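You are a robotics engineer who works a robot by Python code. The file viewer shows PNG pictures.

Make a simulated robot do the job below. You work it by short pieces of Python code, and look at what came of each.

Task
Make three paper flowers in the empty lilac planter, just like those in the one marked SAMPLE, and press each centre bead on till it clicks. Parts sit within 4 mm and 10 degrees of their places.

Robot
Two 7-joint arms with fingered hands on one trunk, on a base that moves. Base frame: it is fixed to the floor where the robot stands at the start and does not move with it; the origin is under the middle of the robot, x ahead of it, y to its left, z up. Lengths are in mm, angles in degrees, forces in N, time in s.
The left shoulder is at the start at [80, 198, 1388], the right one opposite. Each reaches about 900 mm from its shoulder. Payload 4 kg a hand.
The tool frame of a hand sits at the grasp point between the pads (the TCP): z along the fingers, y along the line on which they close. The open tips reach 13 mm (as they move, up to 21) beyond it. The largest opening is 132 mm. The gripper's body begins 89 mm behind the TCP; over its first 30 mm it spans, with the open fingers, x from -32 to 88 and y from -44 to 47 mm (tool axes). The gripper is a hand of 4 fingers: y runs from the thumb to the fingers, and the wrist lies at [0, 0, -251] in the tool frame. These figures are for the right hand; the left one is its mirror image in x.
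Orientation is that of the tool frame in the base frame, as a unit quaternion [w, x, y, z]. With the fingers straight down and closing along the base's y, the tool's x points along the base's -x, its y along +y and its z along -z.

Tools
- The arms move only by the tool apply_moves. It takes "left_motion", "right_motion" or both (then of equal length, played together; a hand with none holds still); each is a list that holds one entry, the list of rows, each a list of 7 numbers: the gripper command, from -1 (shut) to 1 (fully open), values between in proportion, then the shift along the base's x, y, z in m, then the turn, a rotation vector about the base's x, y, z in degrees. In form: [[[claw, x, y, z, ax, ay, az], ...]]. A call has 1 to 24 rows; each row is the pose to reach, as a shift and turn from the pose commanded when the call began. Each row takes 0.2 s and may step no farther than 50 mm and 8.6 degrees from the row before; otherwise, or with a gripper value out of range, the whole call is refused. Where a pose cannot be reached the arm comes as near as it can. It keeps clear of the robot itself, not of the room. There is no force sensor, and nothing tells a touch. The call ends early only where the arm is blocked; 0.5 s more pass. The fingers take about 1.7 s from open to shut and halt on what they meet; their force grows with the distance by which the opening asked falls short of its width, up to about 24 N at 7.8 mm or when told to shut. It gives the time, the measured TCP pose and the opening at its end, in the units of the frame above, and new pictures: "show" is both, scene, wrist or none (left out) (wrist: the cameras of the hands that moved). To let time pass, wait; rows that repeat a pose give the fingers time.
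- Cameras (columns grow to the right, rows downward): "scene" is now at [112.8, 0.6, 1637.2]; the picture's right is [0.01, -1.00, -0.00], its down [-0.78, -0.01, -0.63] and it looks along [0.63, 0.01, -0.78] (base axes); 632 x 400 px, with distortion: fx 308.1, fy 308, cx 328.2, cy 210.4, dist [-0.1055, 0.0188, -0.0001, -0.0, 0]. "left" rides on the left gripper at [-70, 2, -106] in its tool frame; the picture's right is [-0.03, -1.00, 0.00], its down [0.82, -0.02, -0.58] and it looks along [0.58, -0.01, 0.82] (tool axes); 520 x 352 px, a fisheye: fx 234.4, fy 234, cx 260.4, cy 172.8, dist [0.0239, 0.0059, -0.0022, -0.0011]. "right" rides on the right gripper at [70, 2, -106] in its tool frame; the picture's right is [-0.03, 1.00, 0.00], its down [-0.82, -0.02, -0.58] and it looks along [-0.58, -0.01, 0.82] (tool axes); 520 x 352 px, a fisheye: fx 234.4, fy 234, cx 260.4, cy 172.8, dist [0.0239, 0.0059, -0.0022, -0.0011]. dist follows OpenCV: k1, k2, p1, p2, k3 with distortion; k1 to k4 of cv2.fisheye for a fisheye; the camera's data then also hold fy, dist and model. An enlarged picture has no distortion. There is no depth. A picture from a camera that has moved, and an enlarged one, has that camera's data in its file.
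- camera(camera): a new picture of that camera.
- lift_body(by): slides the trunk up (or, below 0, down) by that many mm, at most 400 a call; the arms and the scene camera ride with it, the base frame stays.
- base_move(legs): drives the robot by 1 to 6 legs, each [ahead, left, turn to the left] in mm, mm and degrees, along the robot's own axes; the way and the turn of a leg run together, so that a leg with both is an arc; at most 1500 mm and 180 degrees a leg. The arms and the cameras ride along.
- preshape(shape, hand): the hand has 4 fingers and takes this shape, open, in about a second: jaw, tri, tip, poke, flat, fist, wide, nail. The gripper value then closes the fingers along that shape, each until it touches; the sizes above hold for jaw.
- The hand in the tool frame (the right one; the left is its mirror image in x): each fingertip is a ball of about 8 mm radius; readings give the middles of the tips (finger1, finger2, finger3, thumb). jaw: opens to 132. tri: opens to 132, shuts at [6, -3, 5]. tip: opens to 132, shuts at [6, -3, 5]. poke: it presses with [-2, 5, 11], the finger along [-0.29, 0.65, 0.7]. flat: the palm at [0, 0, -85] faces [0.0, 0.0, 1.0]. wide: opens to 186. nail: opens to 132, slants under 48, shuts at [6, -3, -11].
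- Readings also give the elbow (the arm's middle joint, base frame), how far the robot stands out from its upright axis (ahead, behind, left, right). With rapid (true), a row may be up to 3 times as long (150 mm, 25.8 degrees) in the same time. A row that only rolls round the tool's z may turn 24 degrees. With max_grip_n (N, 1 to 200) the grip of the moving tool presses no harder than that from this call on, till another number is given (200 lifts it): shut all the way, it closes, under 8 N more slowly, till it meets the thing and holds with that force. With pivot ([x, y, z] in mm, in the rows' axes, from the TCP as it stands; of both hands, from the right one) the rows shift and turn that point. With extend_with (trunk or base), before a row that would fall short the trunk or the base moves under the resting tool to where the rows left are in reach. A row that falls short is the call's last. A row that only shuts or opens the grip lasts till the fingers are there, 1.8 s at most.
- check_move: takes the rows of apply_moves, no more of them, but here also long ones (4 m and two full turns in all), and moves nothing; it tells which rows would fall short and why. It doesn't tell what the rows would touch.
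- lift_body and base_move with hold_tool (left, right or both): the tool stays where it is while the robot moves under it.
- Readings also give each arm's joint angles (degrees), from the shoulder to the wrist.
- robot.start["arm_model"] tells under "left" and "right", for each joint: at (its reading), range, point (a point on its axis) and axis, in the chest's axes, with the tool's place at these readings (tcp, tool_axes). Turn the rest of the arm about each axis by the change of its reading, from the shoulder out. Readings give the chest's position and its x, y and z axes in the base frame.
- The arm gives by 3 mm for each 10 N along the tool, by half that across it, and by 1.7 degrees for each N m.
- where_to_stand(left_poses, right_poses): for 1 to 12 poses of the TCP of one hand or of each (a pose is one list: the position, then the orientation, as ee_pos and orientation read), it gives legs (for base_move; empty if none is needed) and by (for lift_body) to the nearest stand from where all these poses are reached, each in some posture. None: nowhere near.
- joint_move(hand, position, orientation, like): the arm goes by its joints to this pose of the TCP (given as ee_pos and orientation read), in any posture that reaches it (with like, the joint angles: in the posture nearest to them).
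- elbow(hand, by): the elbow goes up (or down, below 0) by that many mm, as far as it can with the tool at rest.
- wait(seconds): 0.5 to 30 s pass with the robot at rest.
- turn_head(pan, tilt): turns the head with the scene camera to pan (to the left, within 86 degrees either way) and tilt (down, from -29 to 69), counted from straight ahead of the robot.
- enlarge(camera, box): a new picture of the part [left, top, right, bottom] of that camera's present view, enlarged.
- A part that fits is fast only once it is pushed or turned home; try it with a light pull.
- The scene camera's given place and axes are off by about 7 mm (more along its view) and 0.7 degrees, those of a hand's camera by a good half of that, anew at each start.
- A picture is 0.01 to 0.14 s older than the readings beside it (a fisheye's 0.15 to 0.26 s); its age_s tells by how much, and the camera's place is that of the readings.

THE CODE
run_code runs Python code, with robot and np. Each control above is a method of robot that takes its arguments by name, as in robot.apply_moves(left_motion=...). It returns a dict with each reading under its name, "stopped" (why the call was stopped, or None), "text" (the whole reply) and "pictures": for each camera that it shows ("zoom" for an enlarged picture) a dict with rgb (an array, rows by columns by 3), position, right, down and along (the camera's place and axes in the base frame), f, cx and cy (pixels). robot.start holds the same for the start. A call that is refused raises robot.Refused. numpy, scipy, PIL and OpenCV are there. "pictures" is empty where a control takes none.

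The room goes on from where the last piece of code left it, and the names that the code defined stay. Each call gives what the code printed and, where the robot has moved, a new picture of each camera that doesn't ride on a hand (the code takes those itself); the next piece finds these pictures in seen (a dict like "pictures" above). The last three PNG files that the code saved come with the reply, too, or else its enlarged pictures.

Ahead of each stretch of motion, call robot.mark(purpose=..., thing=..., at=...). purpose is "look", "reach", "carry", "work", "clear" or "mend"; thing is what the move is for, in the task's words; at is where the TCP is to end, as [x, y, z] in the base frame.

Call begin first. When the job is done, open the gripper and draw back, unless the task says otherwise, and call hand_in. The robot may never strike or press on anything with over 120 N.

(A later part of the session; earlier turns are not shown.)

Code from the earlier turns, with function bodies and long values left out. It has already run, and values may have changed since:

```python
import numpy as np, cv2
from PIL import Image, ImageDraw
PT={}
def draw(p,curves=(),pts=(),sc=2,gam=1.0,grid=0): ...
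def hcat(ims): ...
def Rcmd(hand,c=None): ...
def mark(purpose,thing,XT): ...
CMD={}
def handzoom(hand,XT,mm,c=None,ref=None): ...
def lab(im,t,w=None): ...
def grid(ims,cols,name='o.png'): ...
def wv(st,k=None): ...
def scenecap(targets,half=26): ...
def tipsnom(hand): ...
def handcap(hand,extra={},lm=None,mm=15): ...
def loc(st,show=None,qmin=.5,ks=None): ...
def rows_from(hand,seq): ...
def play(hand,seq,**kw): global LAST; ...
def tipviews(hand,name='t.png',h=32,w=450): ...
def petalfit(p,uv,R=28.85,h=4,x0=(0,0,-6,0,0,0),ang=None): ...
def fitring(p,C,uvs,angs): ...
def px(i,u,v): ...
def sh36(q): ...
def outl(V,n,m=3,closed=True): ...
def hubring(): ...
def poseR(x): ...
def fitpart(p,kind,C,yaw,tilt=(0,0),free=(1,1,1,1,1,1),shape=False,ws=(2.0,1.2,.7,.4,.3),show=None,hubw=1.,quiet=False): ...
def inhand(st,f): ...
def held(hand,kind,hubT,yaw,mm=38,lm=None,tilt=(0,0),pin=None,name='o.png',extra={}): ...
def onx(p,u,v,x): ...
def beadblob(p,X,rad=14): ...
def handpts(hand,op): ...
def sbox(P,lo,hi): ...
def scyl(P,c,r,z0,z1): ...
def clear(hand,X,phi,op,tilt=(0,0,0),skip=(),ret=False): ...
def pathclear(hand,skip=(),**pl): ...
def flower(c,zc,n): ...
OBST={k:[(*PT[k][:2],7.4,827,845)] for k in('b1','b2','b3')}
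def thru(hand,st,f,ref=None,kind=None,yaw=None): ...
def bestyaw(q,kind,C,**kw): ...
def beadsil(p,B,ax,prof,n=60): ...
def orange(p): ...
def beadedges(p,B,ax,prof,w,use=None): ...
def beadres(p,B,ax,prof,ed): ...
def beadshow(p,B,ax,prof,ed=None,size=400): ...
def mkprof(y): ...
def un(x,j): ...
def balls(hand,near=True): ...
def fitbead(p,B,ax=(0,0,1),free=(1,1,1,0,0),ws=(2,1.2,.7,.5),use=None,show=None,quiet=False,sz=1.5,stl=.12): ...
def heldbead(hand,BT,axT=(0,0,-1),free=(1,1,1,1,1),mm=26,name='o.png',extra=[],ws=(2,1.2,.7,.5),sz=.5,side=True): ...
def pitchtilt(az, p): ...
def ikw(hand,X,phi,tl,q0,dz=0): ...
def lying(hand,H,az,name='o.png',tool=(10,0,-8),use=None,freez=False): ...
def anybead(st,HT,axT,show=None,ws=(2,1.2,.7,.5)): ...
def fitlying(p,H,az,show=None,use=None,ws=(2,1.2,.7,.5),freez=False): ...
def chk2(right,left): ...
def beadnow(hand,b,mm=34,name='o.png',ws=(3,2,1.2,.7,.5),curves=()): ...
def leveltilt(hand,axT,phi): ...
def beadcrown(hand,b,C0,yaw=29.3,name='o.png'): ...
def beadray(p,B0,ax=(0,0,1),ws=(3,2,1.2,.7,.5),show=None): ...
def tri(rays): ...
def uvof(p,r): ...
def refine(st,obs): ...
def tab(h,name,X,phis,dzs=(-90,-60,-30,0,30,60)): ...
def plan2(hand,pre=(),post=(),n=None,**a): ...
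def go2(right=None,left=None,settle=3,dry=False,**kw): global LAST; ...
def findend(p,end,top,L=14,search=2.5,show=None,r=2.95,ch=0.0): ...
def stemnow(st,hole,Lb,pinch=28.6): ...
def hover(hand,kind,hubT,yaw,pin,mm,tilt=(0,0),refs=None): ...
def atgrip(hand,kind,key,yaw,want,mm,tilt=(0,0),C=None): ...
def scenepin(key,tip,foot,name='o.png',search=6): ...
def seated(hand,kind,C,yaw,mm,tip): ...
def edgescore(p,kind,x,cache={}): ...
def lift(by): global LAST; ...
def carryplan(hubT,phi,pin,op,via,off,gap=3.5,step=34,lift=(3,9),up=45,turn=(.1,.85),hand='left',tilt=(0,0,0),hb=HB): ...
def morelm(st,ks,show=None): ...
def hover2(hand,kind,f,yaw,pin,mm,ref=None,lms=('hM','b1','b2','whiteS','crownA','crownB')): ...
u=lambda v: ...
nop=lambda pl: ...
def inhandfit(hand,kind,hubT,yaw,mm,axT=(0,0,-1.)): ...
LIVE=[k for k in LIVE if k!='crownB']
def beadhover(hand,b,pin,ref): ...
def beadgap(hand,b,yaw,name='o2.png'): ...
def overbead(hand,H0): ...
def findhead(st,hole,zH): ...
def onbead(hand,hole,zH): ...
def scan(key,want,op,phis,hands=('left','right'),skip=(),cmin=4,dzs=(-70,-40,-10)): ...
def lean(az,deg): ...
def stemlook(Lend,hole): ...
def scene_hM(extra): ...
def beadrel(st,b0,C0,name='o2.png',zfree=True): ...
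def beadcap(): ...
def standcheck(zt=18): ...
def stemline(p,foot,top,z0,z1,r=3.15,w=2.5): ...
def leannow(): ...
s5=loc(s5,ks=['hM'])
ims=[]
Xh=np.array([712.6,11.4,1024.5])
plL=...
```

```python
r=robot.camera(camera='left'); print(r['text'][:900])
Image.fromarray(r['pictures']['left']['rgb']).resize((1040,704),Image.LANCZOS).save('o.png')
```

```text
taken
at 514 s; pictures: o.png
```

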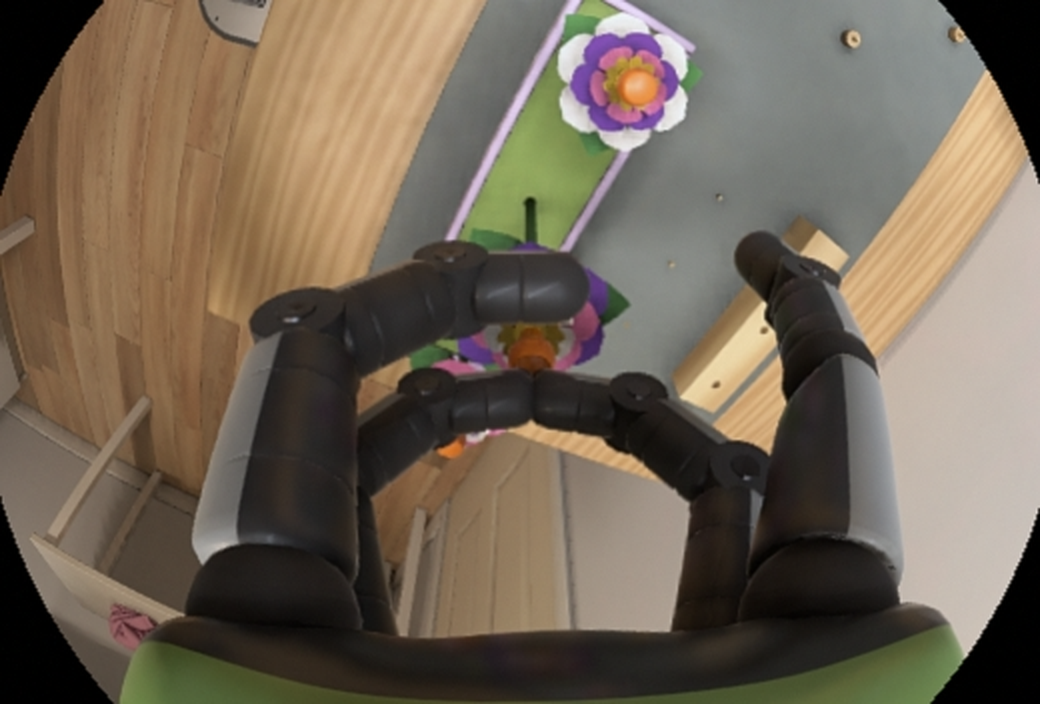

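```python
X0=CMD['left']['X'].copy(); s1=Rcmd('left')@np.array([1.2,0.6,0]); s=np.array([1.3,5.3,0]); Xt=X0+s1+[0,0,-5.7]
play('left',[(X0+s1+[0,0,-1.8],115,0),(X0+s1+[0,0,-4.0],115,0),(Xt,115,0),(Xt+s*.2,115,0),(Xt+s*.6,115,0),(Xt+s,115,0),(Xt+s,115,0)])
def leannow(g=(0,0),zt=18):
    s3=scenecap({'s':(719,0,915,32),'hM':PT['hM']},22); s3=loc(s3,ks=['hM'])
    n1,k1=stemline(wv(s3,'s'),PT['hM'],(719.1+g[0],g[1],1004),885,935)
    st=handcap('left',{'cr':(18.5,0,zt-4,20)},lm=LIVE); st['z']['s']=handzoom('left',np.array([719,0,915]),30)
    n2,k2=stemline(wv(st,'s'),PT['hM'],(719.1+g[0],g[1],1004),886,930)
    A=np.array([n1[:2],n2[:2]]); v=np.linalg.solve(A,[k1[1]+k1[0]*128,k2[1]+k2[0]*128]); print('axis rel. hole at z=1005',v.round(2),'at soil',np.linalg.solve(A,[k1[1],k2[1]]).round(2)); sh=[]
    fC=fitpart(wv(st,'cr'),'C',(719.1+v[0]-.3,v[1]+.4,1004.3),29.2,tilt=(0,0),free=(1,1,0,0,0,1),hubw=.5,ws=(1.5,1,.7,.5,.4,.3),show=sh); inhand(st,fC); sh[0].save('o2.png'); return st
st=leannow((1.3,1.7))
```

```text
left t 517.0 cmd [ 713.86   15.36 1018.8 ] phi 115 read-cmd [-0.27  3.48  1.5 ] fk-cmd [-3.67  2.19  4.07] rot [-0.3  -0.11 -0.1 ] gap 61.2 chest z 1369.3 stopped None
   q [-39.1, 15.6, 51.0, 49.3, 113.8, 155.3, -3.4] tips [[-17.5, -6.5, -16.0], [17.4, 5.5, -9.7], [18.2, -5.5, -11.5], [-18.7, -58.3, 9.3]]
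loc scene ['hM'] dropped [] d [ 0.1   0.07  0.01  0.   -0.01  0.  ] maxres 0.0
n [-0.35 -0.94] width 5.9 at soil -0.4 slope deg -0.37 -> at 1005: -1.22 22
loc left ['hM'] dropped [] d [-1.13 -1.16  0.09 -0.02  0.02 -0.  ] maxres 0.01 true-cmd [-1.4   2.32  1.59]
n [-0.88 -0.47] width 5.9 at soil -0.49 slope deg -0.59 -> at 1005: -1.8 24
axis rel. hole at z=1005 [1.68 0.68] at soil [0.41 0.27]
C hub [ 719.92    1.79 1004.3 ] tilt [0. 0.] yaw 29.7 q 0.71
  in tool [17.49 -0.07 16.16] tilt 0.2 [ 0.  0. -1.]
at 518 s; pictures: scene, o2.png
```

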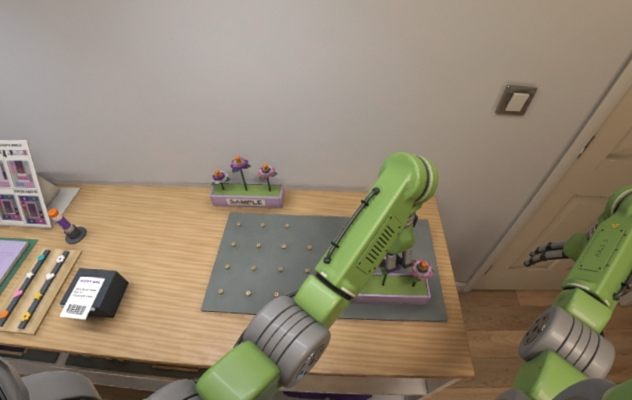

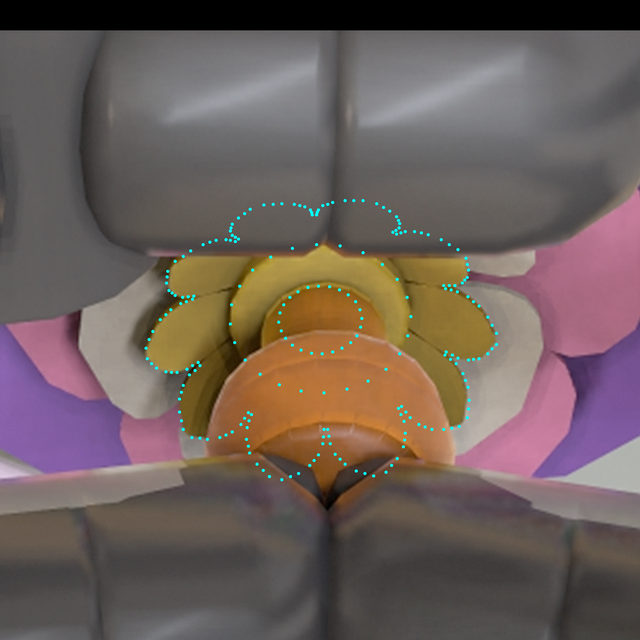

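```python
X=CMD['left']['X']+[0,0.5,0]
play('left',[(X+[0,0,d],115,0) for d in(0,0.5,1.1,1.7,2.4,3.4,5,8,8)])
st=leannow((1.3,1.7),zt=23)
```

```text
left t 522.4 cmd [ 713.86   15.86 1026.8 ] phi 115 read-cmd [-1.42  2.64  1.2 ] fk-cmd [-3.33  1.99  3.57] rot [-0.21  0.09 -0.1 ] gap 61.1 chest z 1369.3 stopped None
   q [-39.1, 15.1, 54.4, 46.3, 113.6, 155.4, -3.5] tips [[-17.5, -6.5, -16.0], [17.4, 5.5, -9.7], [18.0, -5.6, -10.0], [-18.7, -58.3, 9.3]]
loc scene ['hM'] dropped [] d [ 0.08  0.17  0.    0.01 -0.    0.01] maxres 0.0
n [-0.35 -0.94] width 5.9 at soil 0.53 slope deg 1.57 -> at 1005: 4.04 18
loc left ['hM'] dropped [] d [ 0.07  0.05 -0.    0.   -0.    0.  ] maxres 0.0 true-cmd [-1.35  2.69  1.2 ]
n [-0.89 -0.46] width 5.95 at soil 0.47 slope deg 1.33 -> at 1005: 3.43 25
axis rel. hole at z=1005 [-2.02 -3.56] at soil [-0.29 -0.46]
C hub [ 716.34   -3.82 1004.3 ] tilt [0. 0.] yaw 0.8 q 0.64
  in tool [21.86  5.9  23.75] tilt 0.2 [ 0.  0. -1.]
at 524 s; pictures: scene, o2.png
```

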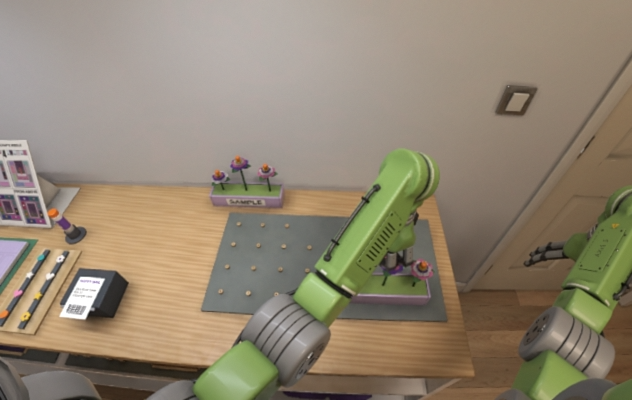

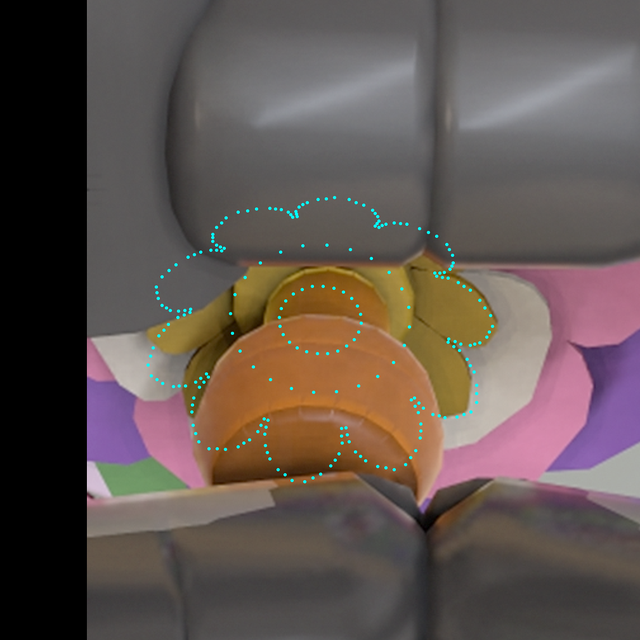

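```python
X0=CMD['left']['X'].copy(); s1=np.array([-3.7,-5.9,0]); s=np.array([4.2,8.4,0]); Xt=X0+s1; Xt[2]=1018.7
mark('mend','tall flower',Xt+[1.7,2.9,0])
play('left',[(X0+s1*.7+[0,0,-1],115,0),(X0+s1+[0,0,-3.5],115,0),(Xt+[0,0,1.8],115,0),(Xt,115,0),(Xt+s*.2,115,0),(Xt+s*.55,115,0),(Xt+s*.85,115,0),(Xt+s,115,0)])
def footnow(g):
    s3=scenecap({'s':(719,0,915,32),'hM':PT['hM']},22); s3=loc(s3,ks=['hM'])
    n1,k1=stemline(wv(s3,'s'),PT['hM'],(719.1+g[0],g[1],1004),885,935)
    st=handcap('left',{'cr':(18.5,0,14,20)},lm=LIVE); st['z']['s']=handzoom('left',np.array([719,0,915]),30)
    n2,k2=stemline(wv(st,'s'),PT['hM'],(719.1+g[0],g[1],1004),886,930)
    A=np.array([n1[:2],n2[:2]]); at=lambda h:np.linalg.solve(A,[k1[1]+k1[0]*h,k2[1]+k2[0]*h]).round(2)
    print('foot',at(-26.5),'soil',at(0),'z1005',at(128),'dome',at(145)); hcat([draw(wv(st,'cr'),sc=1,gam=.7),draw(wv(st,'s'),sc=1,gam=.7)]).save('o2.png'); return at
at=footnow((1.7,3.9))
```

```text
left t 525.6 cmd [ 714.36   18.36 1018.7 ] phi 115 read-cmd [-0.77  2.98  2.2 ] fk-cmd [-3.01  1.25  4.76] rot [-0.3  -0.11 -0.1 ] gap 61.1 chest z 1369.3 stopped None
   q [-38.8, 14.9, 52.6, 48.1, 114.9, 154.1, -2.5] tips [[-17.5, -6.5, -16.0], [17.4, 5.5, -9.7], [18.0, -5.6, -10.0], [-18.7, -58.3, 9.3]]
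loc scene ['hM'] dropped [] d [ 0.07  0.07  0.01  0.   -0.    0.  ] maxres 0.0
n [-0.35 -0.94] width 5.95 at soil -0.55 slope deg -1.4 -> at 1005: -3.67 20
loc left ['hM'] dropped [] d [-0.43 -1.62  0.18 -0.03  0.01 -0.  ] maxres 0.01 true-cmd [-1.2   1.36  2.38]
n [-0.89 -0.46] width 5.95 at soil -0.42 slope deg -1.08 -> at 1005: -2.83 21
foot [-0.05 -0.08] soil [0.21 0.51] z1005 [1.44 3.38] dome [1.61 3.76]
at 527 s; pictures: scene, o2.png
```

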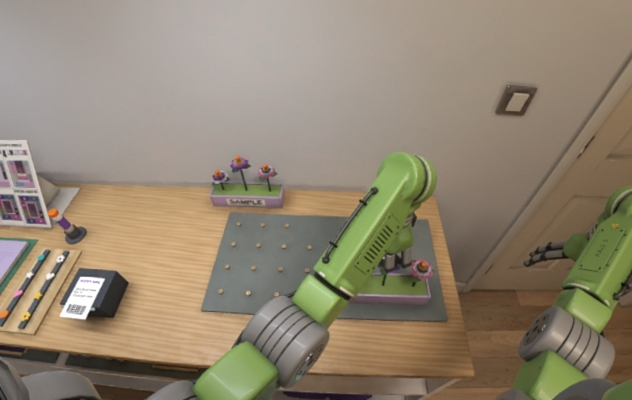

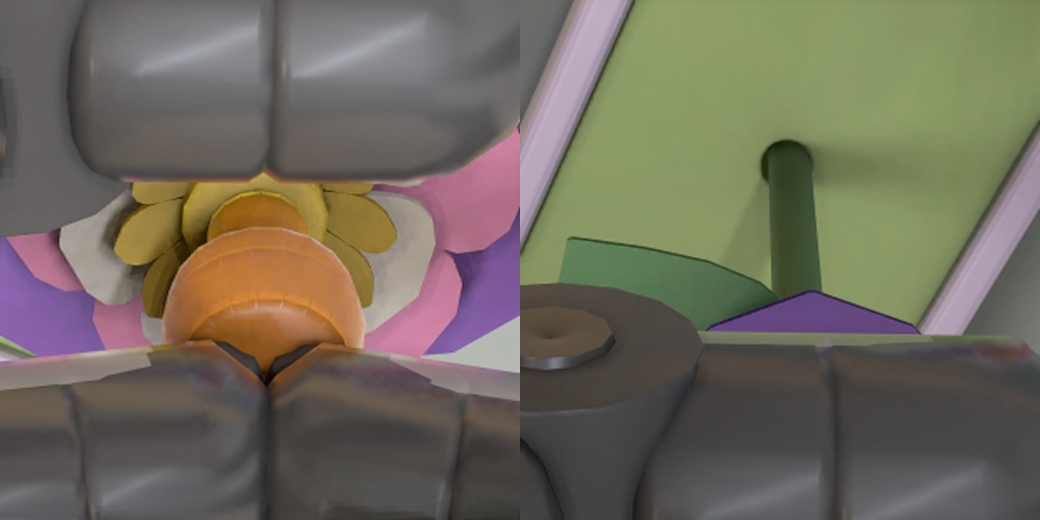

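```python
X0=CMD['left']['X'].copy(); X1=X0+[0.6,1.45,0]; X2=X1+[-2.6,-6.0,0]
play('left',[(X1,115,0),(X1,115,0),(X1+(X2-X1)*.3,115,0),(X1+(X2-X1)*.7,115,0),(X2,115,0),(X2,115,0)])
at=footnow((-0.3,-0.8))
```

```text
left t 530.2 cmd [ 712.36   13.81 1018.7 ] phi 115 read-cmd [-2.45  1.24  2.5 ] fk-cmd [-3.72  1.6   4.65] rot [-0.25 -0.27 -0.1 ] gap 61.1 chest z 1369.3 stopped None
   q [-39.4, 15.1, 52.3, 48.2, 114.8, 154.1, -2.1] tips [[-17.5, -6.5, -16.0], [17.4, 5.5, -9.7], [18.0, -5.6, -10.0], [-18.7, -58.3, 9.3]]
loc scene ['hM'] dropped [] d [ 0.13  0.15  0.01  0.01 -0.01  0.01] maxres 0.0
n [-0.35 -0.94] width 5.9 at soil 0.25 slope deg -0.07 -> at 1005: 0.09 19
loc left ['hM'] dropped [] d [ 0.45  0.67 -0.07  0.02 -0.01  0.  ] maxres 0.0 true-cmd [-2.    1.92  2.43]
n [-0.87 -0.49] width 5.9 at soil 0.26 slope deg 0.38 -> at 1005: 1.11 22
foot [ 0.1  -0.35] soil [-0.18 -0.2 ] z1005 [-1.55  0.49] dome [-1.73  0.58]
at 531 s; pictures: scene, o2.png
```

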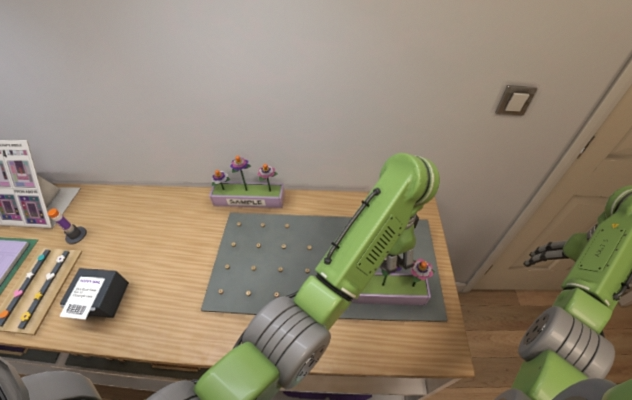

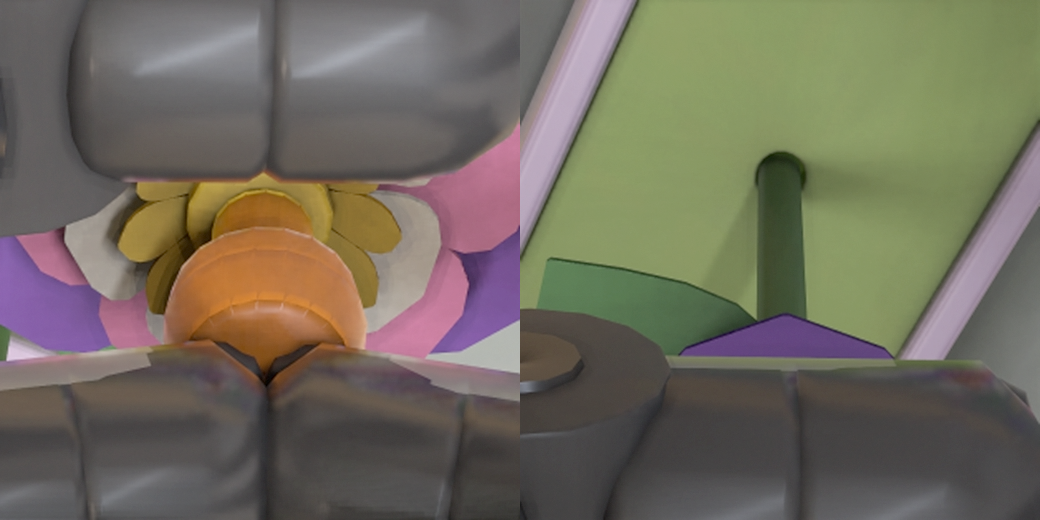

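```python
X=CMD['left']['X']+[0.9,-0.9,0]
play('left',[(X,115,0),(X,115,0)])
at=footnow((-0.3,-0.8))
```

```text
left t 533.9 cmd [ 713.26   12.91 1018.7 ] phi 115 read-cmd [-1.51  3.31  1.9 ] fk-cmd [-3.14  2.58  4.95] rot [-0.15 -0.06 -0.1 ] gap 61.1 chest z 1369.3 stopped None
   q [-39.3, 15.5, 52.1, 47.9, 114.8, 154.1, -2.1] tips [[-17.5, -6.5, -16.0], [17.4, 5.5, -9.7], [18.0, -5.6, -10.0], [-18.7, -58.3, 9.3]]
loc scene ['hM'] dropped [] d [ 0.09  0.11  0.01  0.01 -0.    0.01] maxres 0.0
n [-0.35 -0.94] width 5.9 at soil 0.27 slope deg -0.18 -> at 1005: -0.13 21
loc left ['hM'] dropped [] d [-0.01 -0.59  0.1  -0.01  0.   -0.  ] maxres 0.0 true-cmd [-1.52  2.72  2.  ]
n [-0.88 -0.47] width 5.85 at soil 0.04 slope deg 0.02 -> at 1005: 0.08 23
foot [ 0.2  -0.45] soil [ 0.13 -0.33] z1005 [-0.2   0.22] dome [-0.25  0.29]
at 535 s; pictures: scene, o2.png
```

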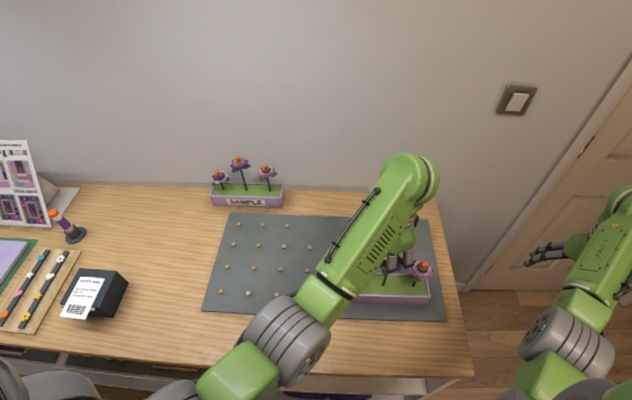

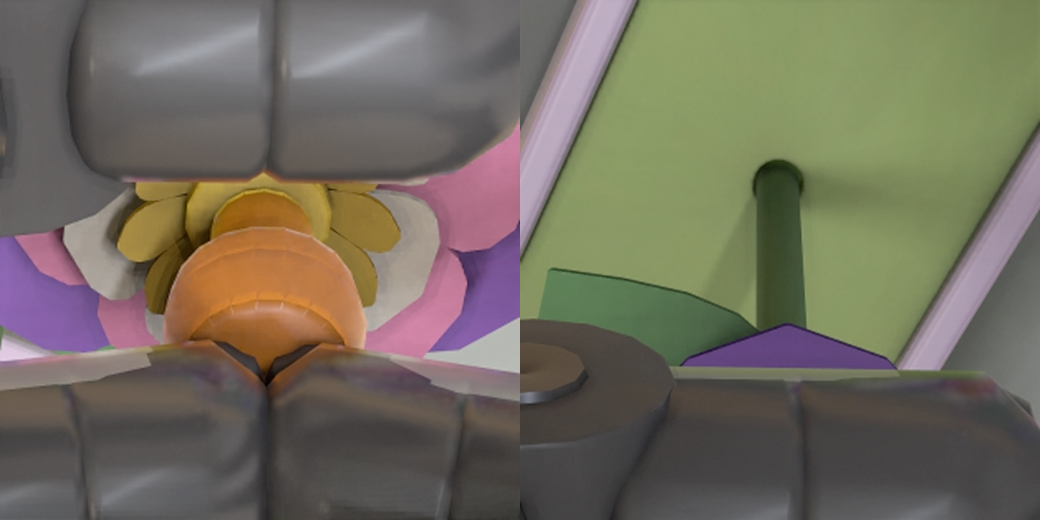

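```python
X=CMD['left']['X']+[-0.1,-1.0,0]
play('left',[(X+[0,0,d],115,0) for d in(0,0.4,0.8,1.3,1.9,2.7,4,6,8)])
at=footnow((-0.3,-1.0))
```

```text
left t 539.4 cmd [ 713.16   11.91 1026.7 ] phi 115 read-cmd [-1.65  2.99  2.1 ] fk-cmd [-2.42  2.34  3.7 ] rot [-0.15 -0.06 -0.03] gap 61.1 chest z 1369.3 stopped None
   q [-39.4, 15.9, 53.4, 46.5, 113.8, 155.2, -2.9] tips [[-17.5, -6.5, -16.0], [17.4, 5.5, -9.7], [18.0, -5.6, -10.0], [-18.7, -58.3, 9.3]]
loc scene ['hM'] dropped [] d [ 0.08  0.11  0.01  0.01 -0.    0.01] maxres 0.0
n [-0.35 -0.94] width 5.9 at soil 0.15 slope deg -0.22 -> at 1005: -0.34 21
loc left ['hM'] dropped [] d [ 0.36 -0.52  0.12 -0.01 -0.01  0.  ] maxres 0.0 true-cmd [-1.29  2.47  2.22]
n [-0.88 -0.48] width 5.95 at soil -0.04 slope deg -0.15 -> at 1005: -0.38 18
foot [ 0.13 -0.32] soil [ 0.16 -0.22] z1005 [0.29 0.26] dome [0.31 0.32]
at 541 s; pictures: scene, o2.png
```

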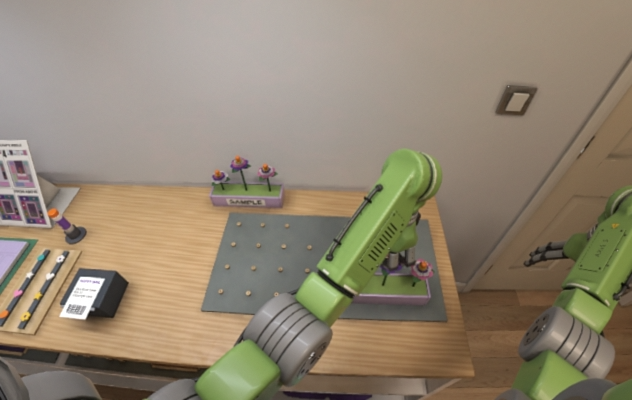

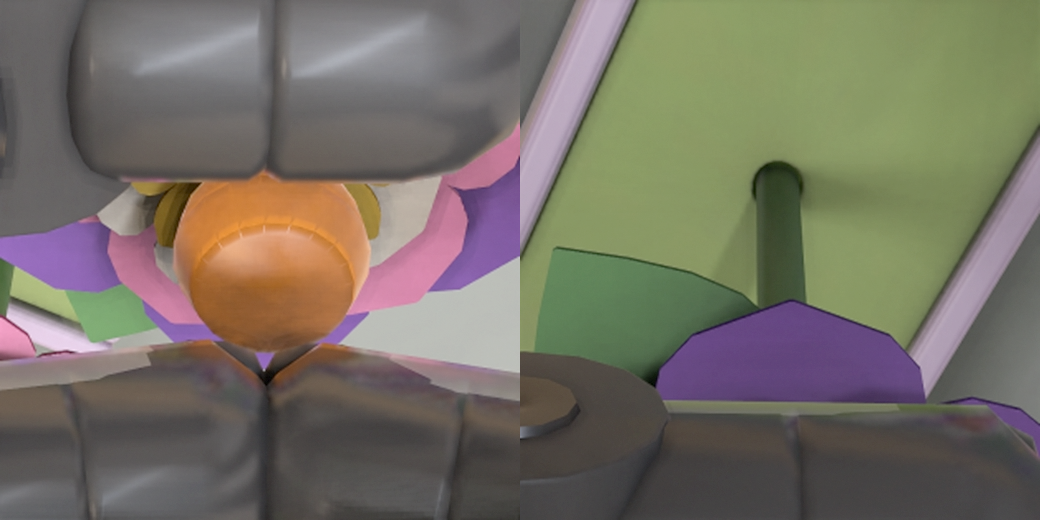

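```python
OBST['flT']=flower((719.3,0.3),982,6)
X0=CMD['left']['X'].copy()
plL=dict(pre=[(X0+[0,0,6],0)],wps=[X0+[2,4,26],(735,150,1048),(740,400,1020)],phi=115,op=132,step=42,rad=35,opspan=(.25,.95))
c_save=dict(CMD['left']); CMD['left']=dict(c_save,X=X0+[0,0,6]); pathclear('left',**nop(plL)); CMD['left']=c_save
go2(left=plL,dry=True)
```

```text
12 rows; [(19.8, 'flT', 'finger', [714.0, 13.0, 1038.0]), (80.2, 'flM', 'finger', [714.0, 13.0, 1038.0]), (88.4, 'flS', 'finger', [714.0, 13.0, 1038.0]), (158.9, 'planter', 'finger', [714.0, 13.0, 1038.0])]
13 rows every row is in reach
left
at 543 s; pictures: scene
```

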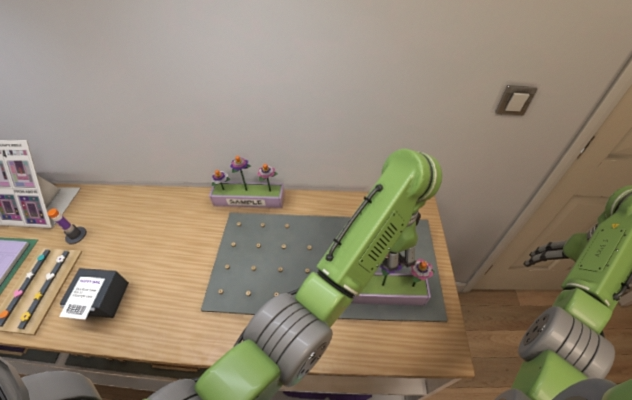

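```python
mark('clear','tall flower',(740,400,1020))
go2(left=plL,settle=2,max_grip_n=200)
LAST=robot.wait(seconds=2); print('gaps',LAST['left_finger_gap'],LAST['right_finger_gap'],LAST['left_fingertips'])
s4=scene_hM({'all':(740,0,930,95),'bT':(719.2,0.2,1015,16)})
o,d,n=beadray(wv(s4,'bT'),(719.2,0.2,1005.4)); print('bT',(o+d*(1017.4-o[2])/d[2]).round(2),n)
draw(wv(s4,'all'),sc=2,gam=.8).save('o.png'); sh=[]
for k,hole,zc in(('S',PT['hL'],922),('T',PT['hM'],982),('M',PT['hR'],952)):
    big=scenecap({'p':(*hole[:2],zc+10,40)}); big['d']=s4['d']
    for kind,dz,yaw,per in(('F',4.3,29.5,120),('L',8.7,59.5,60),('M',13.2,29.5,60),('S',17.7,71.4,72),('C',22.3,29.5,36)):
        best=max((fitpart(wv(big,'p'),kind,(hole[0],hole[1],zc+dz),yaw+dy,free=(1,1,0,0,0,1),hubw=0,quiet=True,ws=(1.5,1,.7,.4,.3)) for dy in(-3,0,3)),key=lambda f_:f_['q'])
        print(k,kind,'off axis',round(float(np.linalg.norm(best['C'][:2]-hole[:2])),1),'yaw err',round((best['yaw']-yaw+per/2)%per-per/2,1),'q',round(best['q'],2))
```

```text
left t 546.1 cmd [ 740.  400. 1020.] phi 115 read-cmd [-1.56  1.7   2.5 ] fk-cmd [-3.23  2.54  2.67] rot [-0.15 -0.06 -0.1 ] gap 132.2 chest z 1368.2 stopped None
   q [8.5, -11.7, 82.2, 43.8, 116.9, 151.7, -47.9] tips [[-17.3, 74.0, 6.2], [17.4, 74.1, 4.6], [17.9, -73.4, 5.1], [-19.4, -73.9, 4.4]]
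gaps 132.2 131.4 [[-17.3, 74.0, 6.2], [17.4, 74.1, 4.6], [17.9, -73.4, 5.1], [-19.4, -73.9, 4.4]]
loc scene ['hM'] dropped [] d [ 0.09  0.11  0.01  0.   -0.    0.01] maxres 0.0
bS [719.57  80.22 957.4 ] 30
bM [718.62 -80.25 987.4 ] 37
bT [ 719.07    0.51 1017.4 ] 26
S F off axis 1.0 yaw err 0.9 q 0.86
S L off axis 0.4 yaw err 1.6 q 0.84
S M off axis 1.1 yaw err 3.9 q 0.95
S S off axis 0.5 yaw err 3.0 q 0.86
S C off axis 1.1 yaw err 6.2 q 0.84
T F off axis 0.5 yaw err -0.4 q 0.83
T L off axis 0.3 yaw err -2.7 q 0.93
T M off axis 1.0 yaw err 3.3 q 0.96
T S off axis 0.3 yaw err -1.2 q 0.9
T C off axis 1.1 yaw err -0.5 q 0.89
M F off axis 0.5 yaw err -0.8 q 0.82
M L off axis 1.3 yaw err -2.3 q 0.93
M M off axis 0.8 yaw err -1.3 q 0.92
M S off axis 0.9 yaw err -0.9 q 0.83
M C off axis 0.2 yaw err -0.4 q 0.9
at 548 s; pictures: scene, o.png
```

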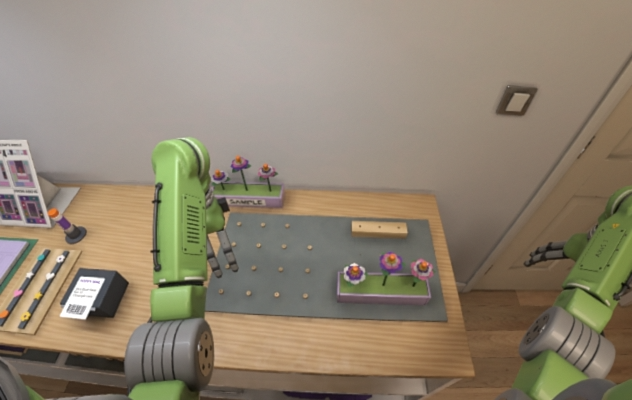

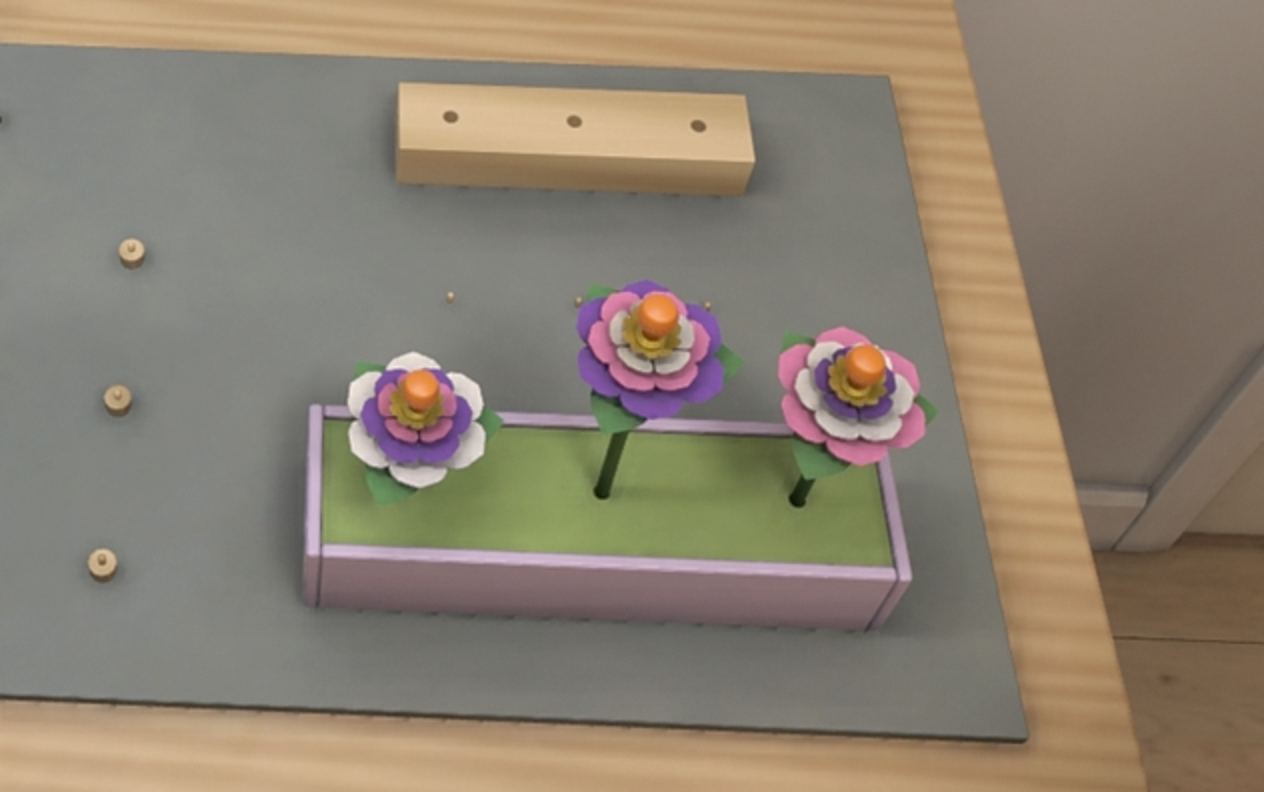

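Request:
hand_in()

```text
Handed in.
```

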